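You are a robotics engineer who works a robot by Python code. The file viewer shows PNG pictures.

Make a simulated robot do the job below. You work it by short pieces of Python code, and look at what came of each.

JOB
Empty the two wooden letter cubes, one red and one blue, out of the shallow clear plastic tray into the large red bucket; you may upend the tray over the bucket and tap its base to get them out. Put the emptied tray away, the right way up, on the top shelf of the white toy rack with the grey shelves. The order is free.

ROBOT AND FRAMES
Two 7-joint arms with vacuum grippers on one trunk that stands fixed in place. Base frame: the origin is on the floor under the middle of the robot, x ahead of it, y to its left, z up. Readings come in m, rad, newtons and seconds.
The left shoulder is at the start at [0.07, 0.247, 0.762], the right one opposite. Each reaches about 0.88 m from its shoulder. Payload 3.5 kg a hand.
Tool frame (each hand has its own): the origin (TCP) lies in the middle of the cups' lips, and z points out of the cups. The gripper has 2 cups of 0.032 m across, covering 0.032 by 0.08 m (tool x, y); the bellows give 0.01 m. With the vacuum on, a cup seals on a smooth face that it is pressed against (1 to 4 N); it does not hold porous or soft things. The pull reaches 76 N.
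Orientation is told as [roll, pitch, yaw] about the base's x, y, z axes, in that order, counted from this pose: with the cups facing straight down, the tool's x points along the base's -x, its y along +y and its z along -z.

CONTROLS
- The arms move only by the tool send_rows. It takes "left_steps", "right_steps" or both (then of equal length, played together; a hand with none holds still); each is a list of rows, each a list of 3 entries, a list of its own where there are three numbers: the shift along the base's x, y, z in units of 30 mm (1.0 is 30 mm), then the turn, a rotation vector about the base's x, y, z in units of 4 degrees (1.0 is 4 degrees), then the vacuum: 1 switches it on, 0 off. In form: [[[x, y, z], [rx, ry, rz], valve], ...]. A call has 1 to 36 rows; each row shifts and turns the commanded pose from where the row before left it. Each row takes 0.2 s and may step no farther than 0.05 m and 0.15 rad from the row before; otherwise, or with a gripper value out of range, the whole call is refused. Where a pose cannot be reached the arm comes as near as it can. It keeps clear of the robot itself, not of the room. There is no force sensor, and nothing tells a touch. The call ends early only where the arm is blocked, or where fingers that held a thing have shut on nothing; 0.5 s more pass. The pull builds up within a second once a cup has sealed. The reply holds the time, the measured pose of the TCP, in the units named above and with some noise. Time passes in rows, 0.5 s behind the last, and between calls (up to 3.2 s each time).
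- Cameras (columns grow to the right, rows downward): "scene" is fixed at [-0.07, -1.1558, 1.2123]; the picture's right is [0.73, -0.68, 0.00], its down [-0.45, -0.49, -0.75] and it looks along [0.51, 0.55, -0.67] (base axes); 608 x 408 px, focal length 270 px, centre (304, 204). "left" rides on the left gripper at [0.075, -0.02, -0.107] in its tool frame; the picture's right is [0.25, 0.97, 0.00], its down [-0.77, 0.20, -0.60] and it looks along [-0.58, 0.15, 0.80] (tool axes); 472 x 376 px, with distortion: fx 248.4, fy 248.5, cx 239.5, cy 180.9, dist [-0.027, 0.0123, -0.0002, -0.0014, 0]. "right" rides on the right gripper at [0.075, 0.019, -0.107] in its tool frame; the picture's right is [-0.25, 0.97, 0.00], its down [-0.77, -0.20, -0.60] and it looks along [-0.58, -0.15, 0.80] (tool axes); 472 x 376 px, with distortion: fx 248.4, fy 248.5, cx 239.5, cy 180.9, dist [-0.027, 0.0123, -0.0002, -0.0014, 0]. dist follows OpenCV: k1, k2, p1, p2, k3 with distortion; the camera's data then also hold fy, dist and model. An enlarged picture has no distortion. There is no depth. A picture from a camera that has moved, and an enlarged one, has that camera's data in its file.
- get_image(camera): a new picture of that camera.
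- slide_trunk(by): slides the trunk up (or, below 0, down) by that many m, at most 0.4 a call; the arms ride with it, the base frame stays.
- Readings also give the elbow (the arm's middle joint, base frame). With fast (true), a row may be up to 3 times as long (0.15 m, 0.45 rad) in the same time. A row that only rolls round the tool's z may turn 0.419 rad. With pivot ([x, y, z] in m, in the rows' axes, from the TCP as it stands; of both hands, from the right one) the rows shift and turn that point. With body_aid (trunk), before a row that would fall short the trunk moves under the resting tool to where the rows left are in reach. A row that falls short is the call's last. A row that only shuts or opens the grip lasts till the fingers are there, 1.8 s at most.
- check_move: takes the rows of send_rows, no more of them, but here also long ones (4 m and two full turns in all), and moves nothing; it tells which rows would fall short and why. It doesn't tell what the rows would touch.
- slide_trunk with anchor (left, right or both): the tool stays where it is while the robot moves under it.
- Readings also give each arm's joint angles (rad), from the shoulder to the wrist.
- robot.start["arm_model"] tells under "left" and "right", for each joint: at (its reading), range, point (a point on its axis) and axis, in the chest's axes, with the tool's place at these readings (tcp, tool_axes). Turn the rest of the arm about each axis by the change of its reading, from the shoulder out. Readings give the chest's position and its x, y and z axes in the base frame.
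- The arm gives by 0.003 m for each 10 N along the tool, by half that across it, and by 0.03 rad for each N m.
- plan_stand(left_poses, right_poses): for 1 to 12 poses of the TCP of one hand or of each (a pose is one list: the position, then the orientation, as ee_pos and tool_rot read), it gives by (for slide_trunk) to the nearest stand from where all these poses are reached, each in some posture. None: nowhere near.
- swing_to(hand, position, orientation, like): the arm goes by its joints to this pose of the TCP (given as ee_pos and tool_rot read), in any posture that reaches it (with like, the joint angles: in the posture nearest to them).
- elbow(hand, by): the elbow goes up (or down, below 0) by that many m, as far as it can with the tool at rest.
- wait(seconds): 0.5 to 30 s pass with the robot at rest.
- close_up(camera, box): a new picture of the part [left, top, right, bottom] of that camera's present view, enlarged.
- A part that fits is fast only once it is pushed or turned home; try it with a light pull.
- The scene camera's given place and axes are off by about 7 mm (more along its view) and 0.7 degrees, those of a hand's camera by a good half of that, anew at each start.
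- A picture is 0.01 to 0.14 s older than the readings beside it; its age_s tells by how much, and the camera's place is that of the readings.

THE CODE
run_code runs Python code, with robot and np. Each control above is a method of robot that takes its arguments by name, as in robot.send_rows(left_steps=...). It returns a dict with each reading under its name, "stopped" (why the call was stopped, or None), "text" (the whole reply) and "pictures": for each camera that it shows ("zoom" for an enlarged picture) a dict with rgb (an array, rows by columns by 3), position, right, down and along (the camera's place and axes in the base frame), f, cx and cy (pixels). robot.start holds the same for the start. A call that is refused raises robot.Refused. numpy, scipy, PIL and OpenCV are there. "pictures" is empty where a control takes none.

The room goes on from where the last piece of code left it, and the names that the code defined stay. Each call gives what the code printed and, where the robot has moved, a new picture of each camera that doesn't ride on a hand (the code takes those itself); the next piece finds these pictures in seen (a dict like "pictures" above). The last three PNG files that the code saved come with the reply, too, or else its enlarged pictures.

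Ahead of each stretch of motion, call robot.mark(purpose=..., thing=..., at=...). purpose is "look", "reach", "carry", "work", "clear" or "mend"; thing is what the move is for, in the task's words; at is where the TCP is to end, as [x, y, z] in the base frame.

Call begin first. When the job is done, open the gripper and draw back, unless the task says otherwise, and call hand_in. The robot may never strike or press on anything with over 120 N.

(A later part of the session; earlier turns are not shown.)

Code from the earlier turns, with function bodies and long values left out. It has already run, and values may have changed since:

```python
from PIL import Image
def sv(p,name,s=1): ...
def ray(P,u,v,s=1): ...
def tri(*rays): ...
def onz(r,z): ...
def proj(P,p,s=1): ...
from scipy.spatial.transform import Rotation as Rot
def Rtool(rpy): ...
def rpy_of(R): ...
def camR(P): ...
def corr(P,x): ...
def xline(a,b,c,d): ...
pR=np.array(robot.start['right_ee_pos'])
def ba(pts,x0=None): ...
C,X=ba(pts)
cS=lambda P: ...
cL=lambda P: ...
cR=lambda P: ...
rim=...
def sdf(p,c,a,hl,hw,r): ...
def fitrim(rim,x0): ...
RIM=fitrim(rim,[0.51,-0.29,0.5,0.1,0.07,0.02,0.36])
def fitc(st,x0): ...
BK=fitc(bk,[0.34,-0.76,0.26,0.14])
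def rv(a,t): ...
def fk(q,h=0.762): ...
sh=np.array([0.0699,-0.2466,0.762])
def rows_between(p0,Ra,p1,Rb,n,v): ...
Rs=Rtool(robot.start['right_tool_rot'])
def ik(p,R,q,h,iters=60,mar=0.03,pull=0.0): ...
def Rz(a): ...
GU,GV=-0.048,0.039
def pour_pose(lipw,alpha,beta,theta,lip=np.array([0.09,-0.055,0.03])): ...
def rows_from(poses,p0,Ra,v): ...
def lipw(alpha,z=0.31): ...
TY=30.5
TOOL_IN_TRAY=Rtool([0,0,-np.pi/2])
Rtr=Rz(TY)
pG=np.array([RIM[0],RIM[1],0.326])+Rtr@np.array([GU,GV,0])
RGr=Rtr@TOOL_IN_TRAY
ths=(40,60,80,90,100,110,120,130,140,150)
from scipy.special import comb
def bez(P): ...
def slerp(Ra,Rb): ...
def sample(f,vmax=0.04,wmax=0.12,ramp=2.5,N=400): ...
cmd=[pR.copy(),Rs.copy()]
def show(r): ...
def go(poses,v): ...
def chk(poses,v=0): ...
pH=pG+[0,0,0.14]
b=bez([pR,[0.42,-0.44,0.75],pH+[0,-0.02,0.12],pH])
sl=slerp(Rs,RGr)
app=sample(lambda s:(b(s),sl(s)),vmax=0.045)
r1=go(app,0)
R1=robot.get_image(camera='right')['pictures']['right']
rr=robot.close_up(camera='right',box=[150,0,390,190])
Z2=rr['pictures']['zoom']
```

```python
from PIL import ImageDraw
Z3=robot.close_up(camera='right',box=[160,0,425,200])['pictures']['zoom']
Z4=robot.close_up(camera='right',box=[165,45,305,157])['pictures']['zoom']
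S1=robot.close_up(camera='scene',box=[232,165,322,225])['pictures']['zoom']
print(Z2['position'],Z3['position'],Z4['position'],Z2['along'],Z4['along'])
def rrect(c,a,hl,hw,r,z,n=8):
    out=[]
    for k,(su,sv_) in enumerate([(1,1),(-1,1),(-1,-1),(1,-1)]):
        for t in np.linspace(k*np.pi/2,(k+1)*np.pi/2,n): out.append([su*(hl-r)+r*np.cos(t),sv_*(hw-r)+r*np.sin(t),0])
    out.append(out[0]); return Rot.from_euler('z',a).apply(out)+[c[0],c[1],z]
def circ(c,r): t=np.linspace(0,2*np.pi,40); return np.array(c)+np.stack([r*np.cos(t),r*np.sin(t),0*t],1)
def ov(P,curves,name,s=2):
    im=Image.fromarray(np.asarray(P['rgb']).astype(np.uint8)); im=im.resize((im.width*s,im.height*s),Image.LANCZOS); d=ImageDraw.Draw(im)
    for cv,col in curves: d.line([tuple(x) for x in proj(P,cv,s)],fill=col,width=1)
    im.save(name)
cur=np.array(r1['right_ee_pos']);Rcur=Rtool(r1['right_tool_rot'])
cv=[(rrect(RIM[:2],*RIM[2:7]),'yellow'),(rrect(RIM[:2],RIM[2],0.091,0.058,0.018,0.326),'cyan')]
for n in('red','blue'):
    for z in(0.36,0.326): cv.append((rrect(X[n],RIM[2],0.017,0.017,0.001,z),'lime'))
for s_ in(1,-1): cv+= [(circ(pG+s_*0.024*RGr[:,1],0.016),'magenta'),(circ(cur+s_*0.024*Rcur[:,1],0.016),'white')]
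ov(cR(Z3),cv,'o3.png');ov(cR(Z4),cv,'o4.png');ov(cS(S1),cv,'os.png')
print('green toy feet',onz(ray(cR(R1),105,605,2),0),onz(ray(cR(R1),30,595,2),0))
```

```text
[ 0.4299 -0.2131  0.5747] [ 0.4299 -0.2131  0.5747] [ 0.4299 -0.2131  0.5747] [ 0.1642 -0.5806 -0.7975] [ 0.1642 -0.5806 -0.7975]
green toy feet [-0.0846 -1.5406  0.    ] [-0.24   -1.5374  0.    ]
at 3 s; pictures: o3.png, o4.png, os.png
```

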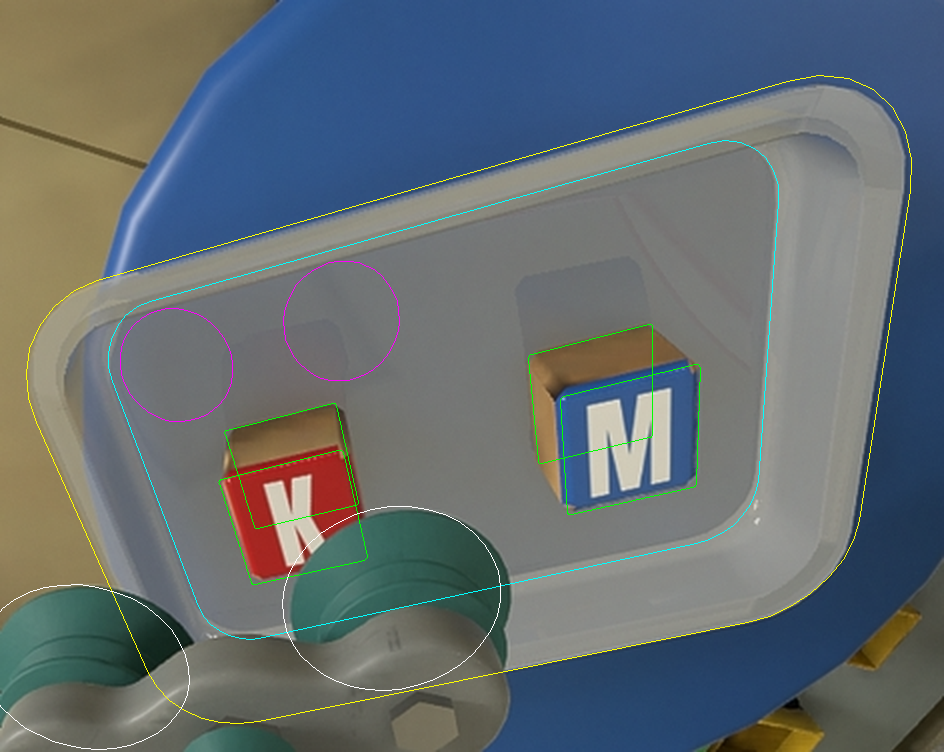

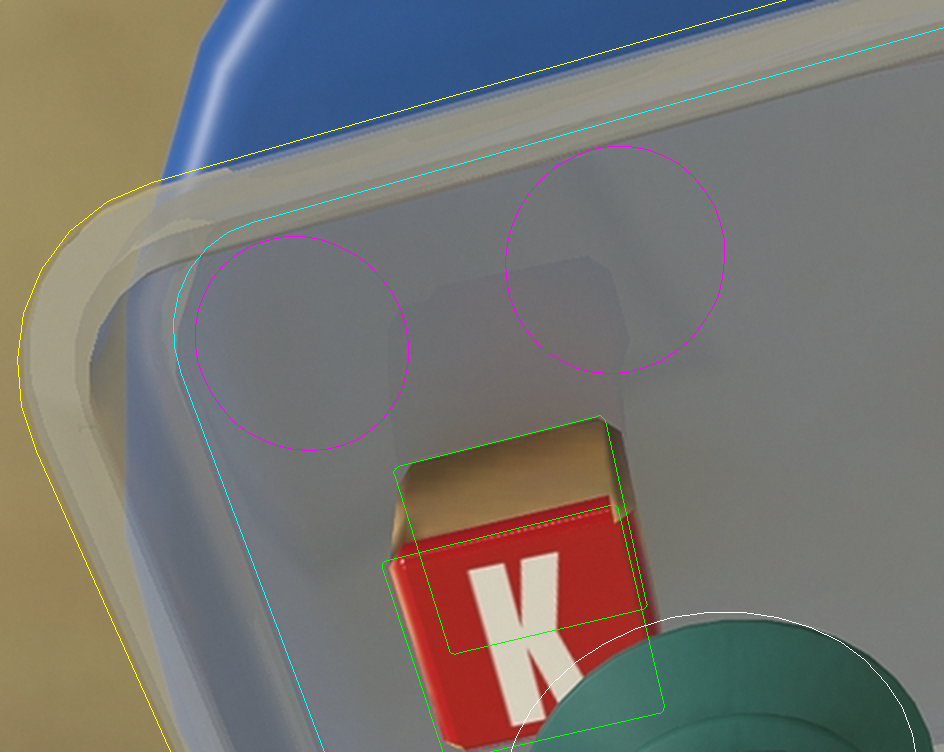

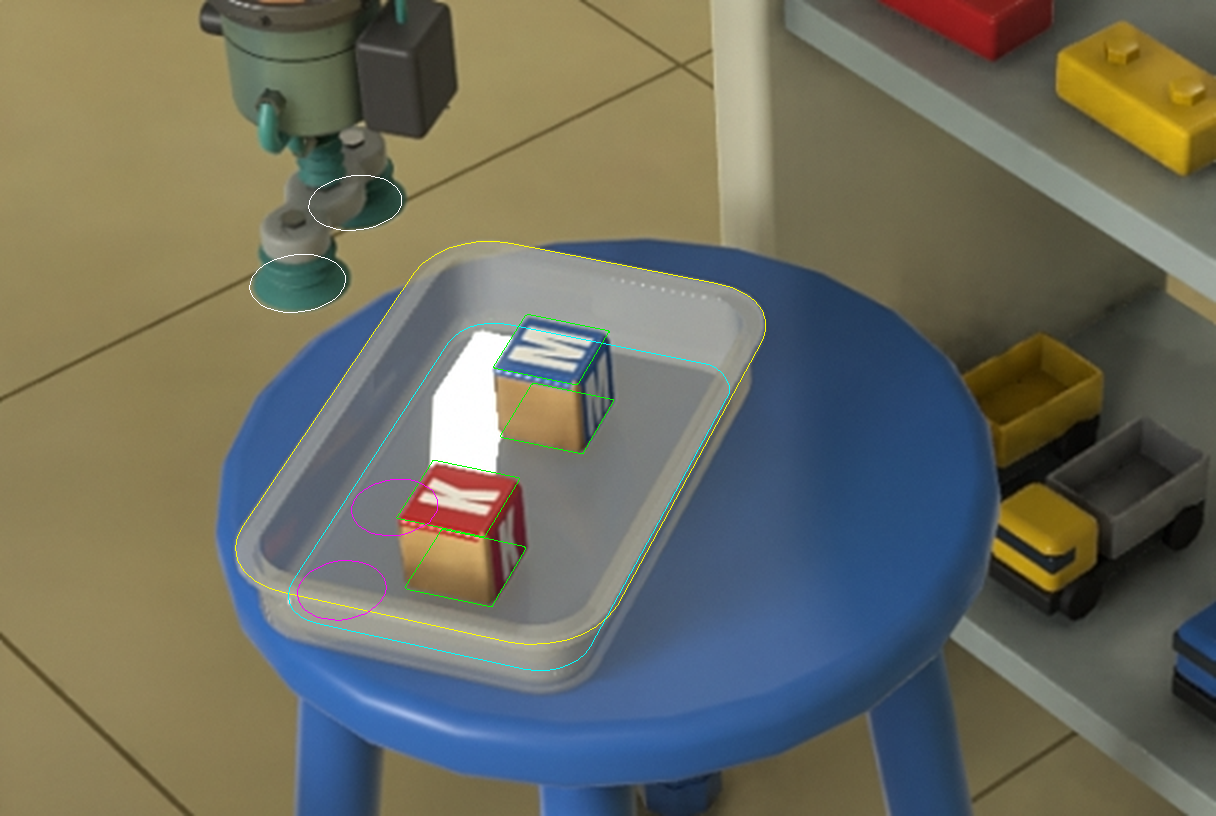

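```python
rim2=rim+[(cR(Z2),[(73,395),(85,345),(120,305),(200,278),(400,221),(600,166),(800,110),(900,82),(100,480),(140,575),(620,717),(750,692),(870,667)])]
RIM=fitrim(rim2,RIM)
GU,GV=-0.0465,0.036
TY=np.degrees(RIM[2]); Rtr=Rz(TY); pG=np.array([RIM[0],RIM[1],0.326])+Rtr@np.array([GU,GV,0]); RGr=Rtr@TOOL_IN_TRAY
print(pG, 'red in tray',Rtr.T@(X['red']-[RIM[0],RIM[1],0]))
b=bez([cmd[0],pG+[0,0,0.043]]); sl=slerp(cmd[1],RGr)
robot.mark(purpose='reach',thing='shallow clear plastic tray',at=pG.tolist())
r2=go(sample(lambda s:(b(s),sl(s)),vmax=0.035,ramp=2),0)
Z5=robot.close_up(camera='right',box=[110,40,370,247])['pictures']['zoom']
S2=robot.close_up(camera='scene',box=[242,177,312,224])['pictures']['zoom']
cur=np.array(r2['right_ee_pos']);Rcur=Rtool(r2['right_tool_rot'])
cv=[(rrect(RIM[:2],*RIM[2:7]),'yellow'),(rrect(RIM[:2],RIM[2],0.091,0.056,0.016,0.326),'cyan')]
for z in(0.361,0.326): cv.append((rrect(X['red'],RIM[2],0.0175,0.0175,0.001,z),'lime'))
for s_ in(1,-1):
    c=cur+s_*0.024*Rcur[:,1]
    cv+= [(circ([c[0],c[1],0.326],0.016),'magenta'),(circ(c,0.016),'white')]
ov(cR(Z5),cv,'o5.png');ov(cS(S2),cv,'os.png')
ZL2=robot.close_up(camera='left',box=[100,0,180,64])['pictures']['zoom']; sv(ZL2,'zl2.png',2)
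```

```text
[ 0.5123 -0.2948  0.5327  0.1064  0.0714  0.0283  0.3542] 30.52156637473035 0.0015371166077750853
[ 0.4539 -0.2874  0.326 ] red in tray [-0.0476  0.0007  0.3602]
t 4.8 stopped None 
 pos [0.454, -0.2861, 0.3677] rpy [ -0.23   0.11 -59.3 ] cmd [ 0.4539 -0.2874  0.369 ] [  0.     0.   -59.48] 
 q [1.988, -0.113, -0.264, 1.957, -0.288, -0.047, 1.042] elbow [0.4067, -0.2144, 0.8761] chest [0.0003, 0.0003, 0.7623]
{"right joints allow a turn about the tool's z of": [2.094, -4.189]}
at 5 s; pictures: scene, o5.png, os.png, zl2.png
```

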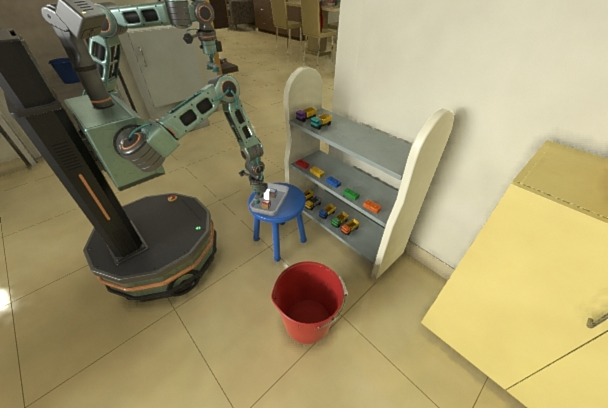

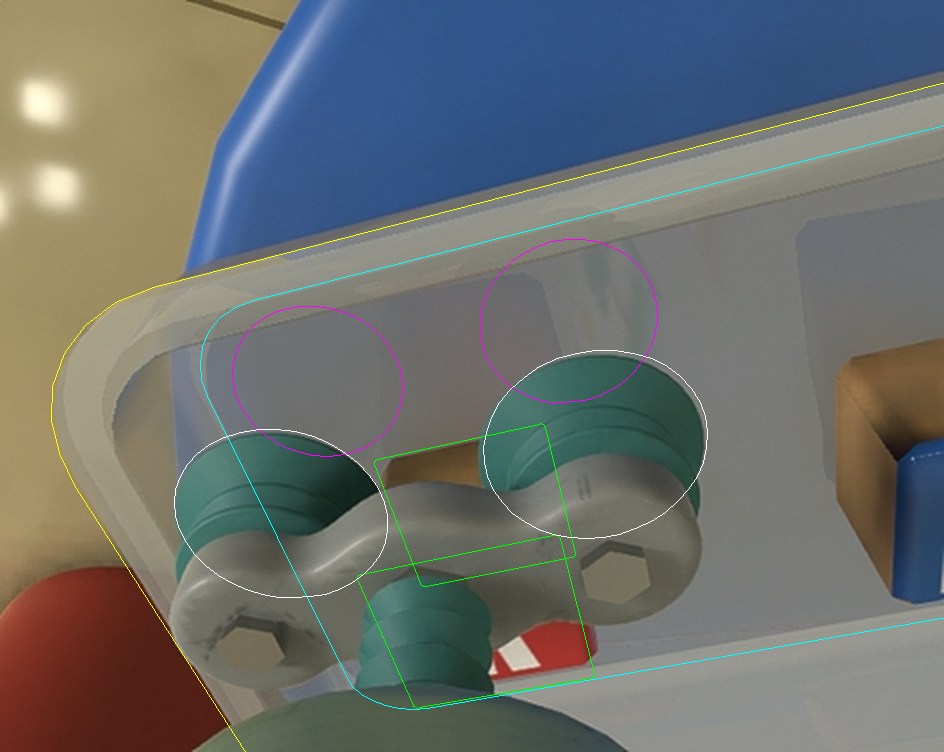

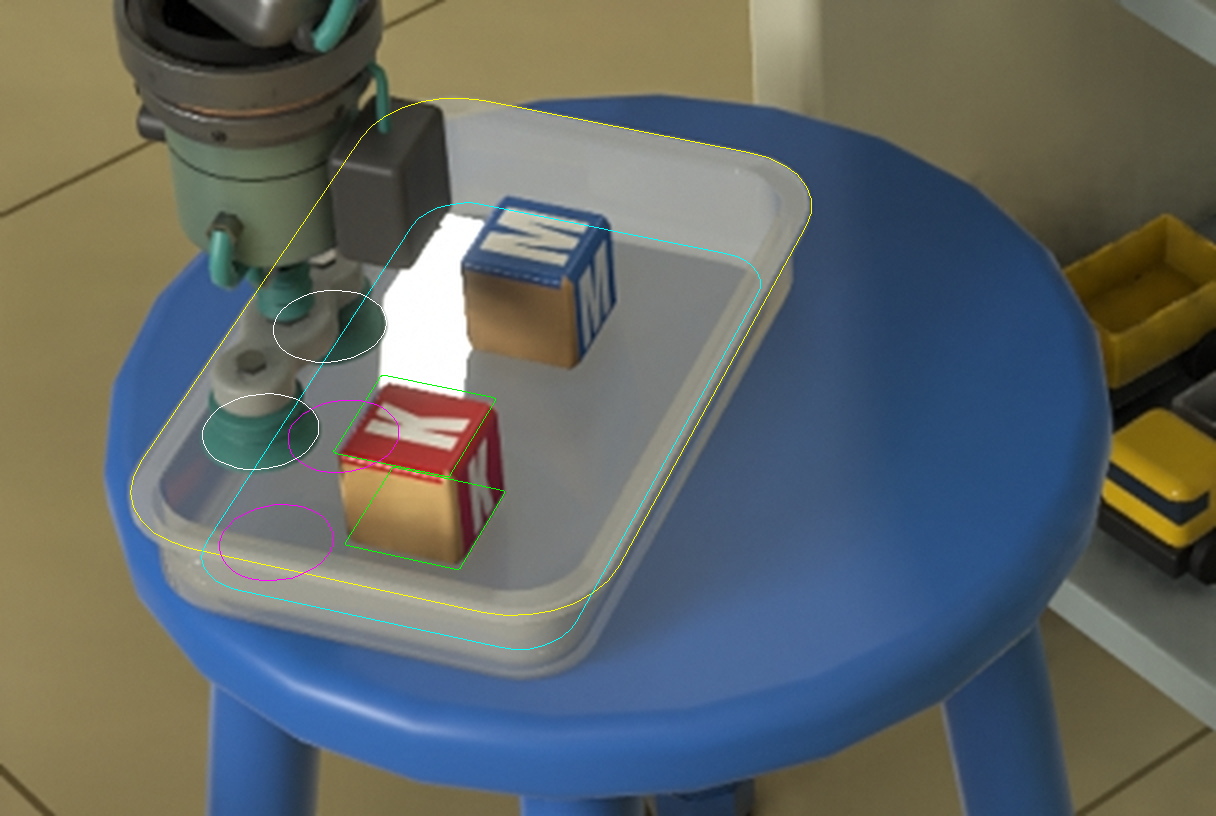

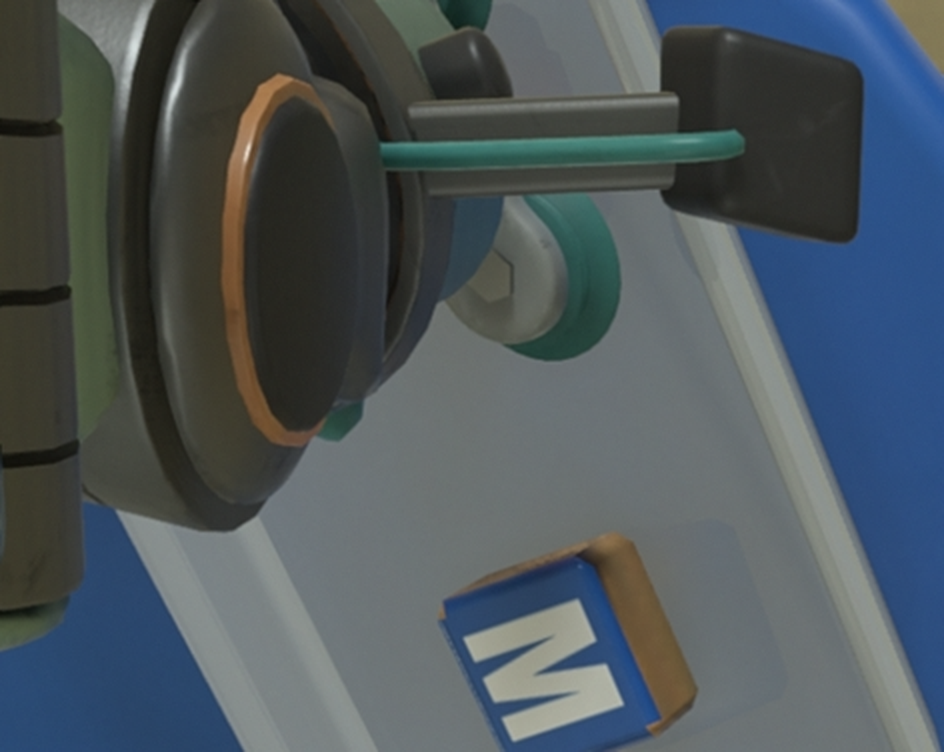

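```python
poses=[(np.array([pG[0],pG[1],z]),RGr) for z in(0.359,0.345,0.333,0.326,0.322,0.322,0.322)]
r3=go(poses,[0,0,0,1,1,1,1]); print(r3['text'])
Z6=robot.close_up(camera='right',box=[110,40,370,247])['pictures']['zoom']; sv(Z6,'z6.png',2)
S3=robot.close_up(camera='scene',box=[242,177,312,224])['pictures']['zoom']; sv(S3,'s3.png',2)
```

```text
t 6.2 stopped None 
 pos [0.4545, -0.2856, 0.3221] rpy [ -0.29   0.23 -59.19] cmd [ 0.4539 -0.2874  0.322 ] [  0.     0.   -59.48] 
 q [1.864, -0.105, -0.26, 1.868, -0.279, -0.01, 1.059] elbow [0.4201, -0.2158, 0.8375] chest [0.0002, 0.0005, 0.7622]
{"right joints allow a turn about the tool's z of": [2.269, -4.189]}
time_s: 6.2
left_ee_pos: [0.4535, -0.0677, 0.9082]
left_tool_rot: [-0.001, -0.001, -0.001]
left_joint angles: [2.829, -0.278, 0.745, 1.182, 0.59, -1.541, 0.195]
left_elbow: [0.1977, 0.1323, 1.0764]
right_ee_pos: [0.4545, -0.2856, 0.3221]
right_tool_rot: [-0.005, 0.004, -1.033]
right_joint angles: [1.864, -0.105, -0.26, 1.868, -0.279, -0.01, 1.059]
right_elbow: [0.4201, -0.2158, 0.8375]
right joints allow a turn about the tool's z of: [2.269, -4.189]
trunk travel left (down, up): [-0.257, 0.583]
chest position: [0.0002, 0.0005, 0.7622]
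chest axes: [[1.0, 0.0, -0.0001], [0.0, 1.0, -0.0001], [0.0001, 0.0001, 1.0]]
at 6 s; pictures: scene, z6.png, s3.png
```

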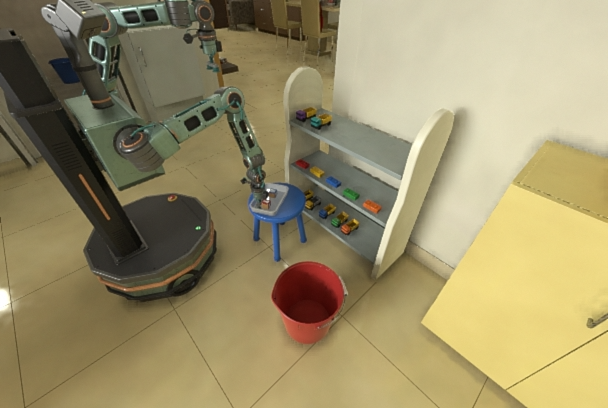

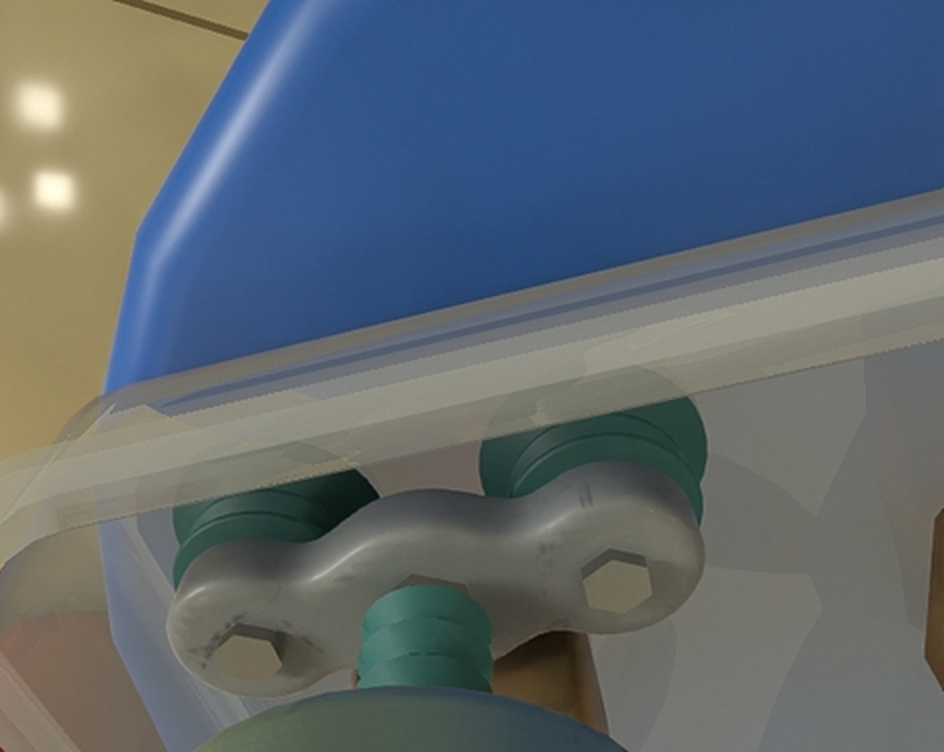

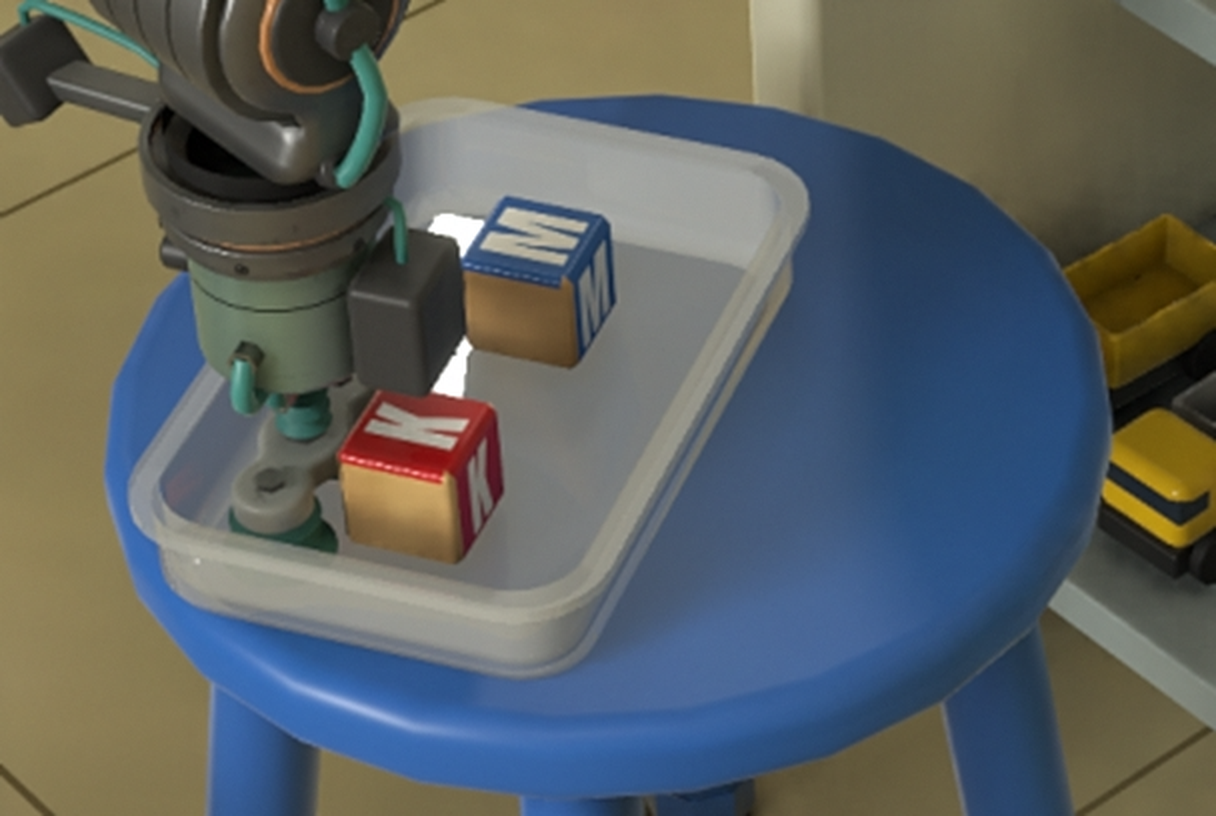

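```python
Z6b=robot.close_up(camera='right',box=[110,40,370,247])['pictures']['zoom']
r4=go([(np.array([pG[0],pG[1],z]),RGr) for z in(0.319,0.319,0.319)],1)
Z7=robot.close_up(camera='right',box=[110,40,370,247])['pictures']['zoom']
Image.fromarray(np.hstack([Z6b['rgb'],Z7['rgb']]).astype(np.uint8)).save('z7.png')
robot.mark(purpose='carry',thing='shallow clear plastic tray',at=[pG[0],pG[1],0.37])
r5=go([(np.array([pG[0],pG[1],z]),RGr) for z in(0.323,0.333,0.348,0.362,0.37)],1)
Z8=robot.close_up(camera='right',box=[110,40,370,247])['pictures']['zoom']; sv(Z8,'z8.png',2)
S4=robot.close_up(camera='scene',box=[232,165,322,225])['pictures']['zoom']; sv(S4,'s4.png',2)
```

```text
t 6.9 stopped None 
 pos [0.4544, -0.2857, 0.3218] rpy [ -0.29   0.23 -59.19] cmd [ 0.4539 -0.2874  0.319 ] [  0.     0.   -59.48] 
 q [1.862, -0.105, -0.26, 1.866, -0.279, -0.01, 1.059] elbow [0.4185, -0.2188, 0.8367] chest [0.0, 0.0007, 0.7623]
{"right joints allow a turn about the tool's z of": [2.269, -4.189]}
t 8.2 stopped None 
 pos [0.4535, -0.2888, 0.3717] rpy [ -0.23   0.29 -59.19] cmd [ 0.4539 -0.2874  0.37  ] [  0.     0.   -59.48] 
 q [1.998, -0.113, -0.269, 1.957, -0.291, -0.061, 1.038] elbow [0.409, -0.2163, 0.8822] chest [0.0002, 0.0005, 0.7622]
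{"right joints allow a turn about the tool's z of": [2.094, -4.189]}
at 8 s; pictures: scene, z7.png, z8.png, s4.png
```

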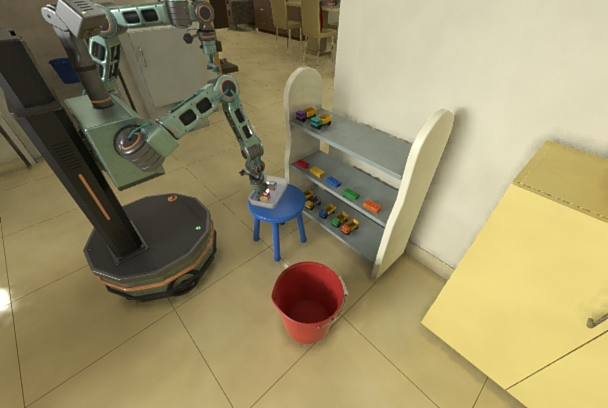

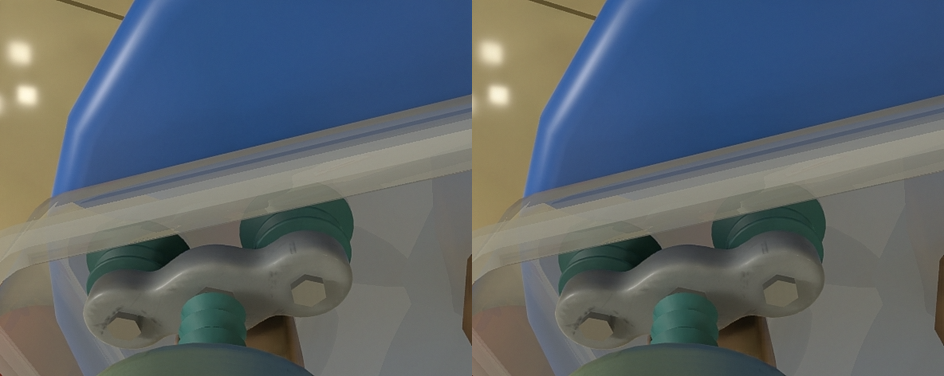

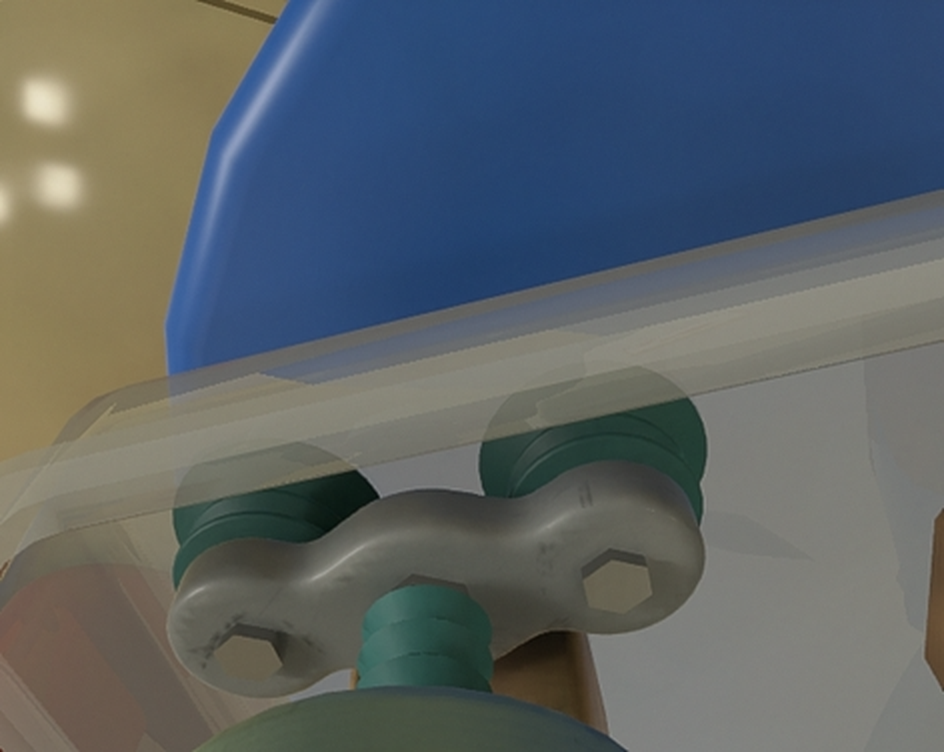

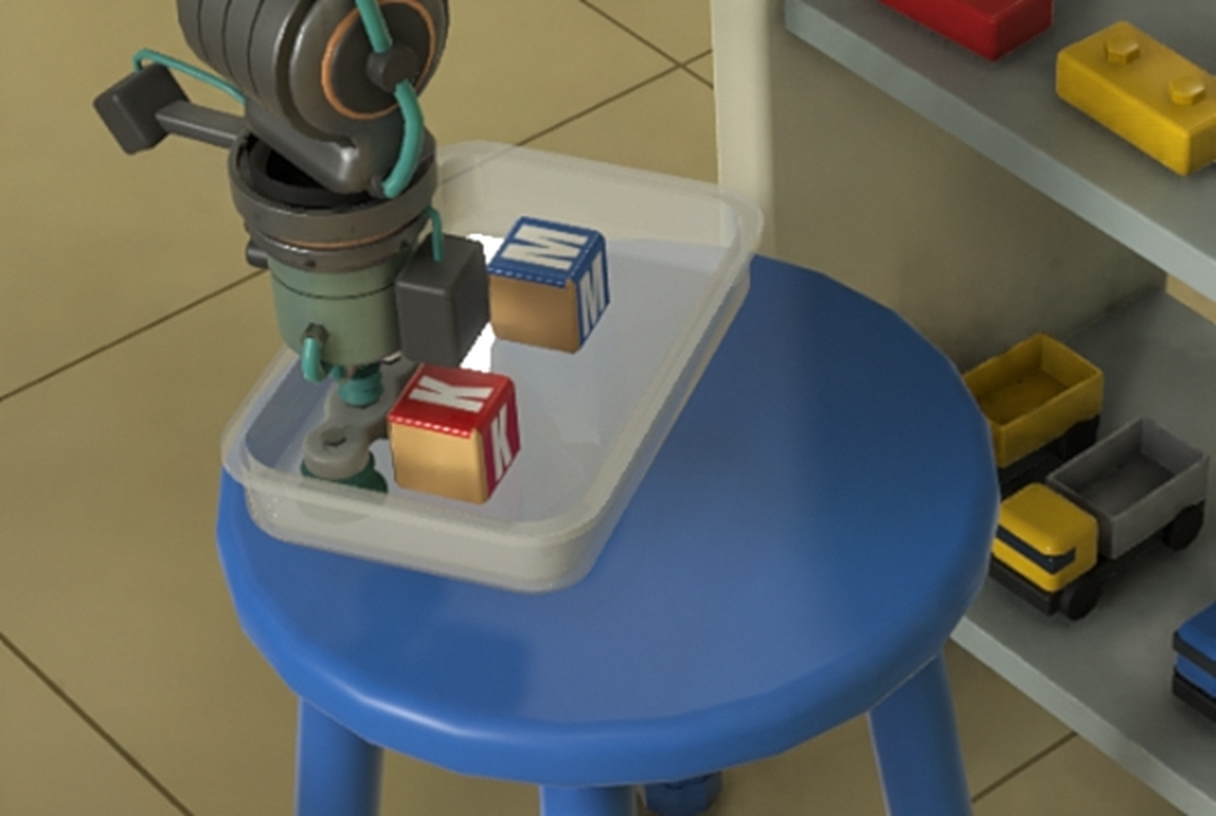

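```python
AL,BE=80,-35
hv=np.array([np.cos(np.radians(AL)),np.sin(np.radians(AL)),0])
def pp(th):
    k=np.clip((90-th)/75,0,1)
    off=-0.02+0.085*k**1.6; z=0.315+0.045*k**1.3
    return pour_pose(np.array([BK[0],BK[1],z])+off*hv,AL,BE,th)
pE,RE=pp(15)
pS=cmd[0].copy()
b=bez([pS,pS+[0,-0.12,0.015],pE+[0.04,0.15,0.01],pE])
def carry(s):
    yaw=TY+(AL-BE-TY)*s; th=15*np.clip((s-0.7)/0.3,0,1)**2
    return b(s),Rz(yaw+BE)@Rot.from_euler('y',th,degrees=True).as_matrix()@Rz(-BE)@TOOL_IN_TRAY
car=sample(carry,vmax=0.042,wmax=0.12,ramp=3)
print(pE,len(car))
chk(car+[pp(t) for t in(25,35,45,60,75,90,100,110,120,130,140,145)],1)
for t in(15,30,45,60,90,110,130,140):
    p,R=pp(t); w=p-0.19*R[:,2]; print(t,p,w,round(np.linalg.norm(w-sh),3))
```

```text
[ 0.3224 -0.8646  0.3735] 18
30 every row is in reach
15 [ 0.3224 -0.8646  0.3735] [ 0.3309 -0.8162  0.557 ] 0.659
30 [ 0.3196 -0.8807  0.4047] [ 0.3361 -0.7872  0.5692] 0.633
45 [ 0.3192 -0.8828  0.4329] [ 0.3425 -0.7505  0.5673] 0.605
60 [ 0.3212 -0.8717  0.4557] [ 0.3497 -0.7096  0.5507] 0.581
90 [ 0.3313 -0.8142  0.479 ] [ 0.3643 -0.6271  0.479 ] 0.558
110 [ 0.3413 -0.7572  0.4794] [ 0.3723 -0.5813  0.4144] 0.57
130 [ 0.3508 -0.7034  0.4599] [ 0.3761 -0.5601  0.3378] 0.61
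140 [ 0.355  -0.6799  0.4434] [ 0.3762 -0.5596  0.2979] 0.638
at 8 s; pictures: scene
```

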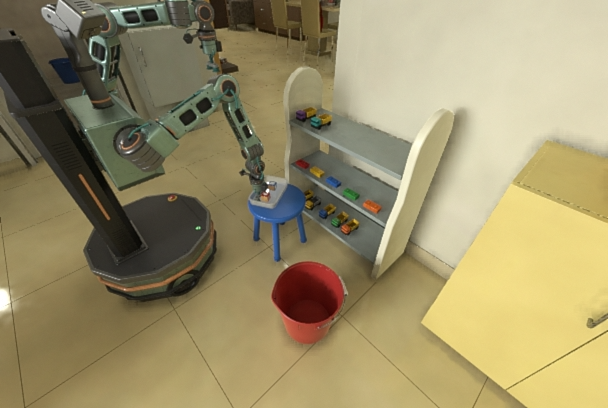

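```python
robot.mark(purpose='carry',thing='shallow clear plastic tray with the cubes, to over the large red bucket',at=pE.tolist())
r6=go(car,1)
S5=robot.close_up(camera='scene',box=[240,220,420,350])['pictures']['zoom']
ov(cS(S5),[(circ(BK[:3],BK[3]),'yellow')],'s5.png')
R5=robot.get_image(camera='right')['pictures']['right']; ov(cR(R5),[(circ(BK[:3],BK[3]),'yellow')],'r5.png')
chk([pp(t) for t in range(20,146,5)],1)
```

```text
t 12.2 stopped None 
 pos [0.325, -0.8654, 0.3778] rpy [-12.78   8.65  23.89] cmd [ 0.3224 -0.8646  0.3735] [-12.38   8.54  24.07] 
 q [1.461, 0.955, -0.794, 0.63, -0.766, -0.475, -0.744] elbow [0.2553, -0.5512, 0.7183] chest [0.0003, 0.0005, 0.762]
{"right joints allow a turn about the tool's z of": [5.585, -2.618]}
26 every row is in reach
at 12 s; pictures: scene, s5.png, r5.png
```

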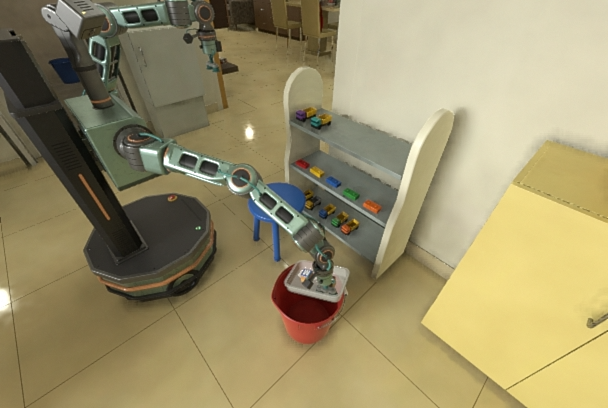

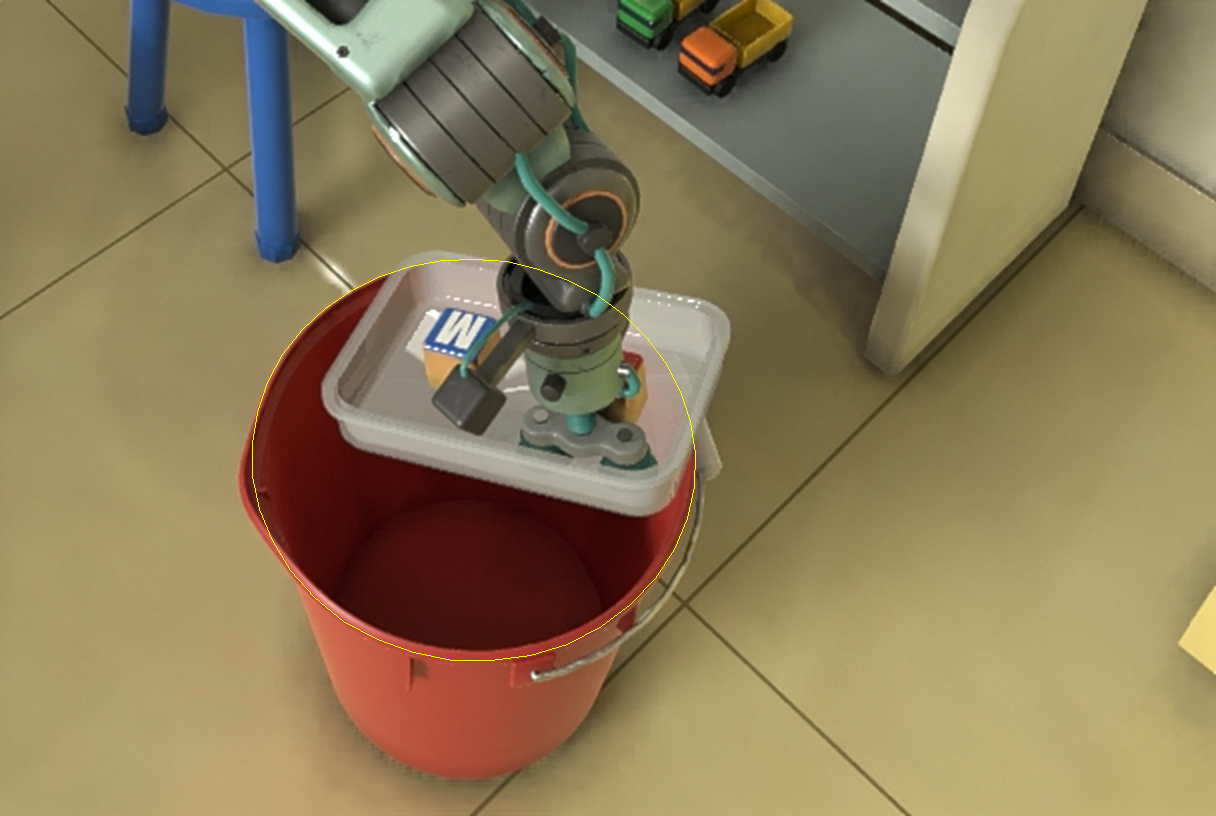

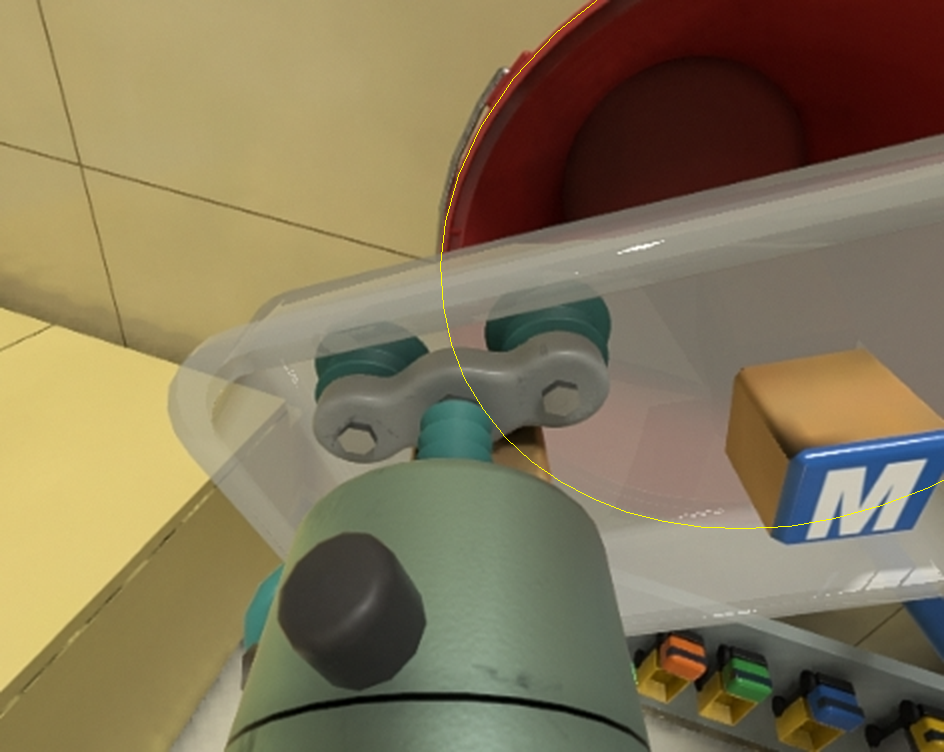

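```python
robot.mark(purpose='work',thing='upend the tray over the large red bucket',at=pp(128)[0].tolist())
ths=[17,20,23,26,29,32,35,38,42,46,50,55,60,65,70,75,80,85,89,92]
r7=go([pp(t) for t in ths],1)
S6=robot.close_up(camera='scene',box=[220,190,420,350])['pictures']['zoom']; sv(S6,'s6.png',2)
R6=robot.get_image(camera='right')['pictures']['right']; sv(R6,'r6.png',2)
print(fk(np.array(r7['right_joint angles']))[2])
chk([pp(t) for t in range(96,146,4)],1)
```

```text
t 16.7 stopped None 
 pos [0.3336, -0.8092, 0.4791] rpy [-92.19  34.84 -11.29] cmd [ 0.3323 -0.8085  0.48  ] [-92.44  34.98 -11.4 ] 
 q [1.129, 0.122, -1.084, 1.431, 0.449, -0.176, -0.232] elbow [0.3811, -0.3151, 0.5965] chest [0.0004, 0.0001, 0.7608]
{"right joints allow a turn about the tool's z of": [4.014, -3.84]}
[[ 0.0699 -0.1741  0.7621]
 [ 0.0699 -0.2466  0.7621]
 [ 0.1661 -0.2596  0.7166]
 [ 0.3812 -0.3174  0.5988]
 [ 0.3667 -0.5441  0.4767]
 [ 0.3659 -0.6217  0.4742]
 [ 0.3564 -0.6759  0.476 ]]
13 every row is in reach
at 17 s; pictures: scene, s6.png, r6.png
```

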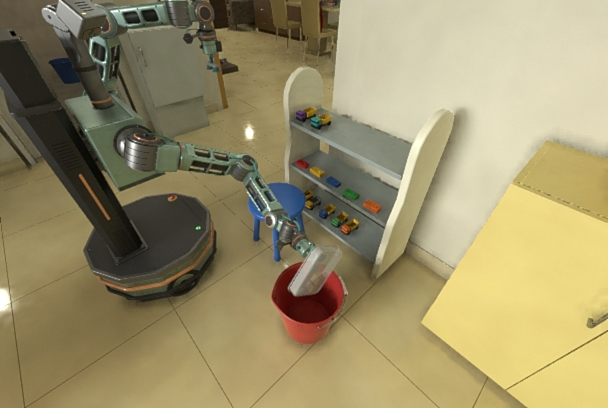

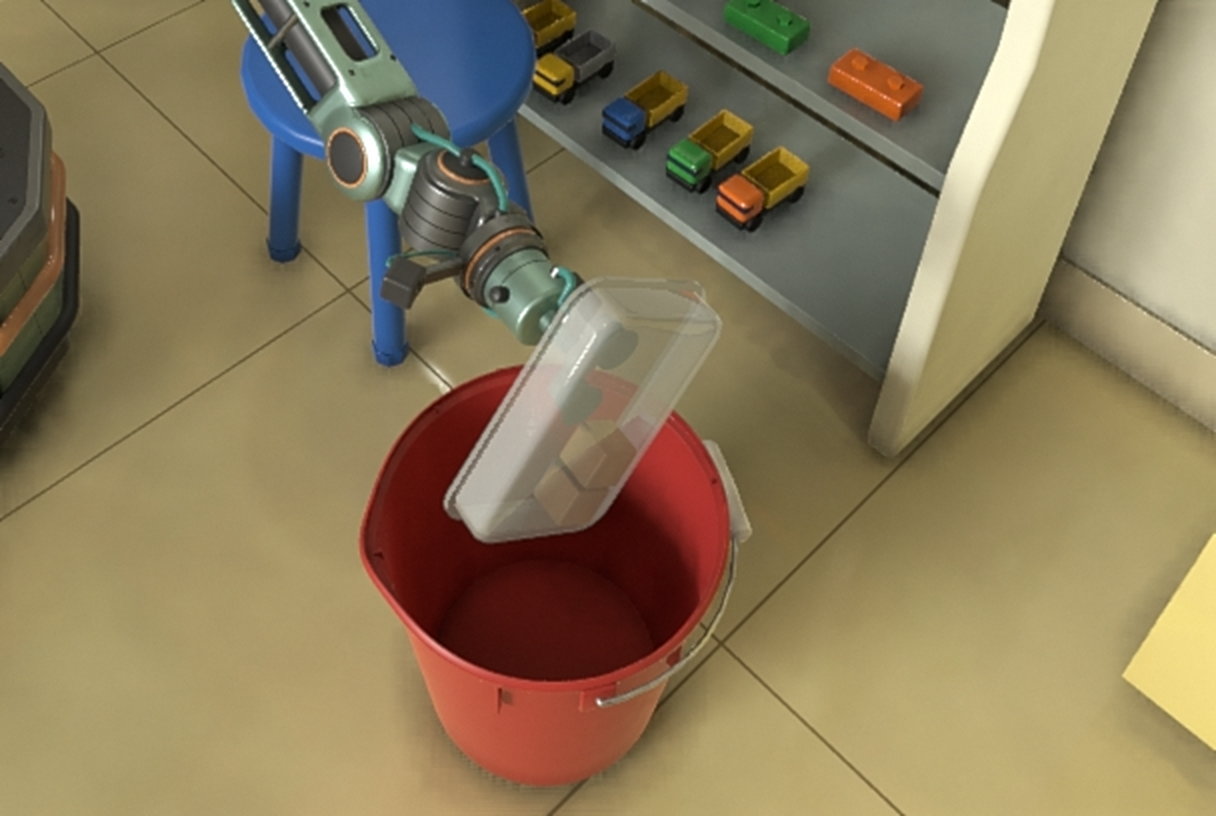

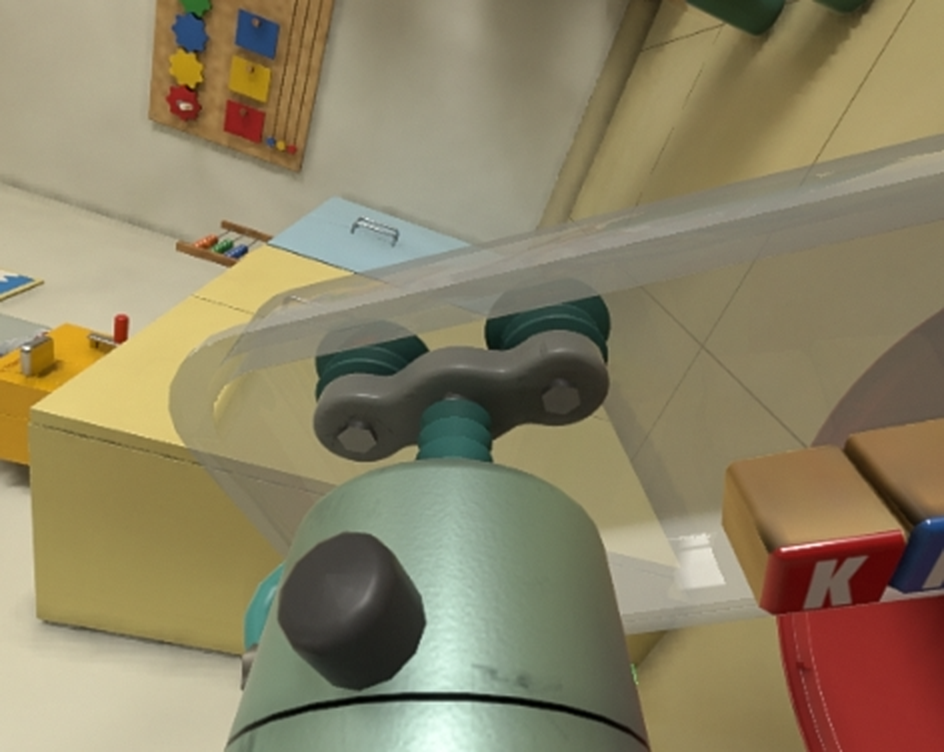

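```python
r8=go([pp(t) for t in(95,99,103,107,111,115,118,121,124,126)],1)
S7=robot.close_up(camera='scene',box=[220,190,420,350])['pictures']['zoom']; sv(S7,'s7.png',2)
R7=robot.get_image(camera='right')['pictures']['right']; sv(R7,'r7.png',2)
print(fk(np.array(r8['right_joint angles']))[2])
```

```text
t 19.2 stopped None 
 pos [0.3489, -0.7129, 0.4651] rpy [-131.55   27.56  -32.6 ] cmd [ 0.349  -0.7136  0.4653] [-131.57   27.65  -32.37] 
 q [0.702, 0.04, -1.265, 1.11, 0.901, -0.873, -0.297] elbow [0.2925, -0.2917, 0.4813] chest [0.0004, -0.0, 0.7608]
{"right joints allow a turn about the tool's z of": [3.665, -4.189]}
[[ 0.0699 -0.1741  0.7621]
 [ 0.0699 -0.2466  0.7621]
 [ 0.1391 -0.2509  0.6803]
 [ 0.2925 -0.2906  0.4844]
 [ 0.329  -0.5017  0.3408]
 [ 0.3757 -0.562   0.3553]
 [ 0.3679 -0.6058  0.3876]]
at 19 s; pictures: scene, s7.png, r7.png
```

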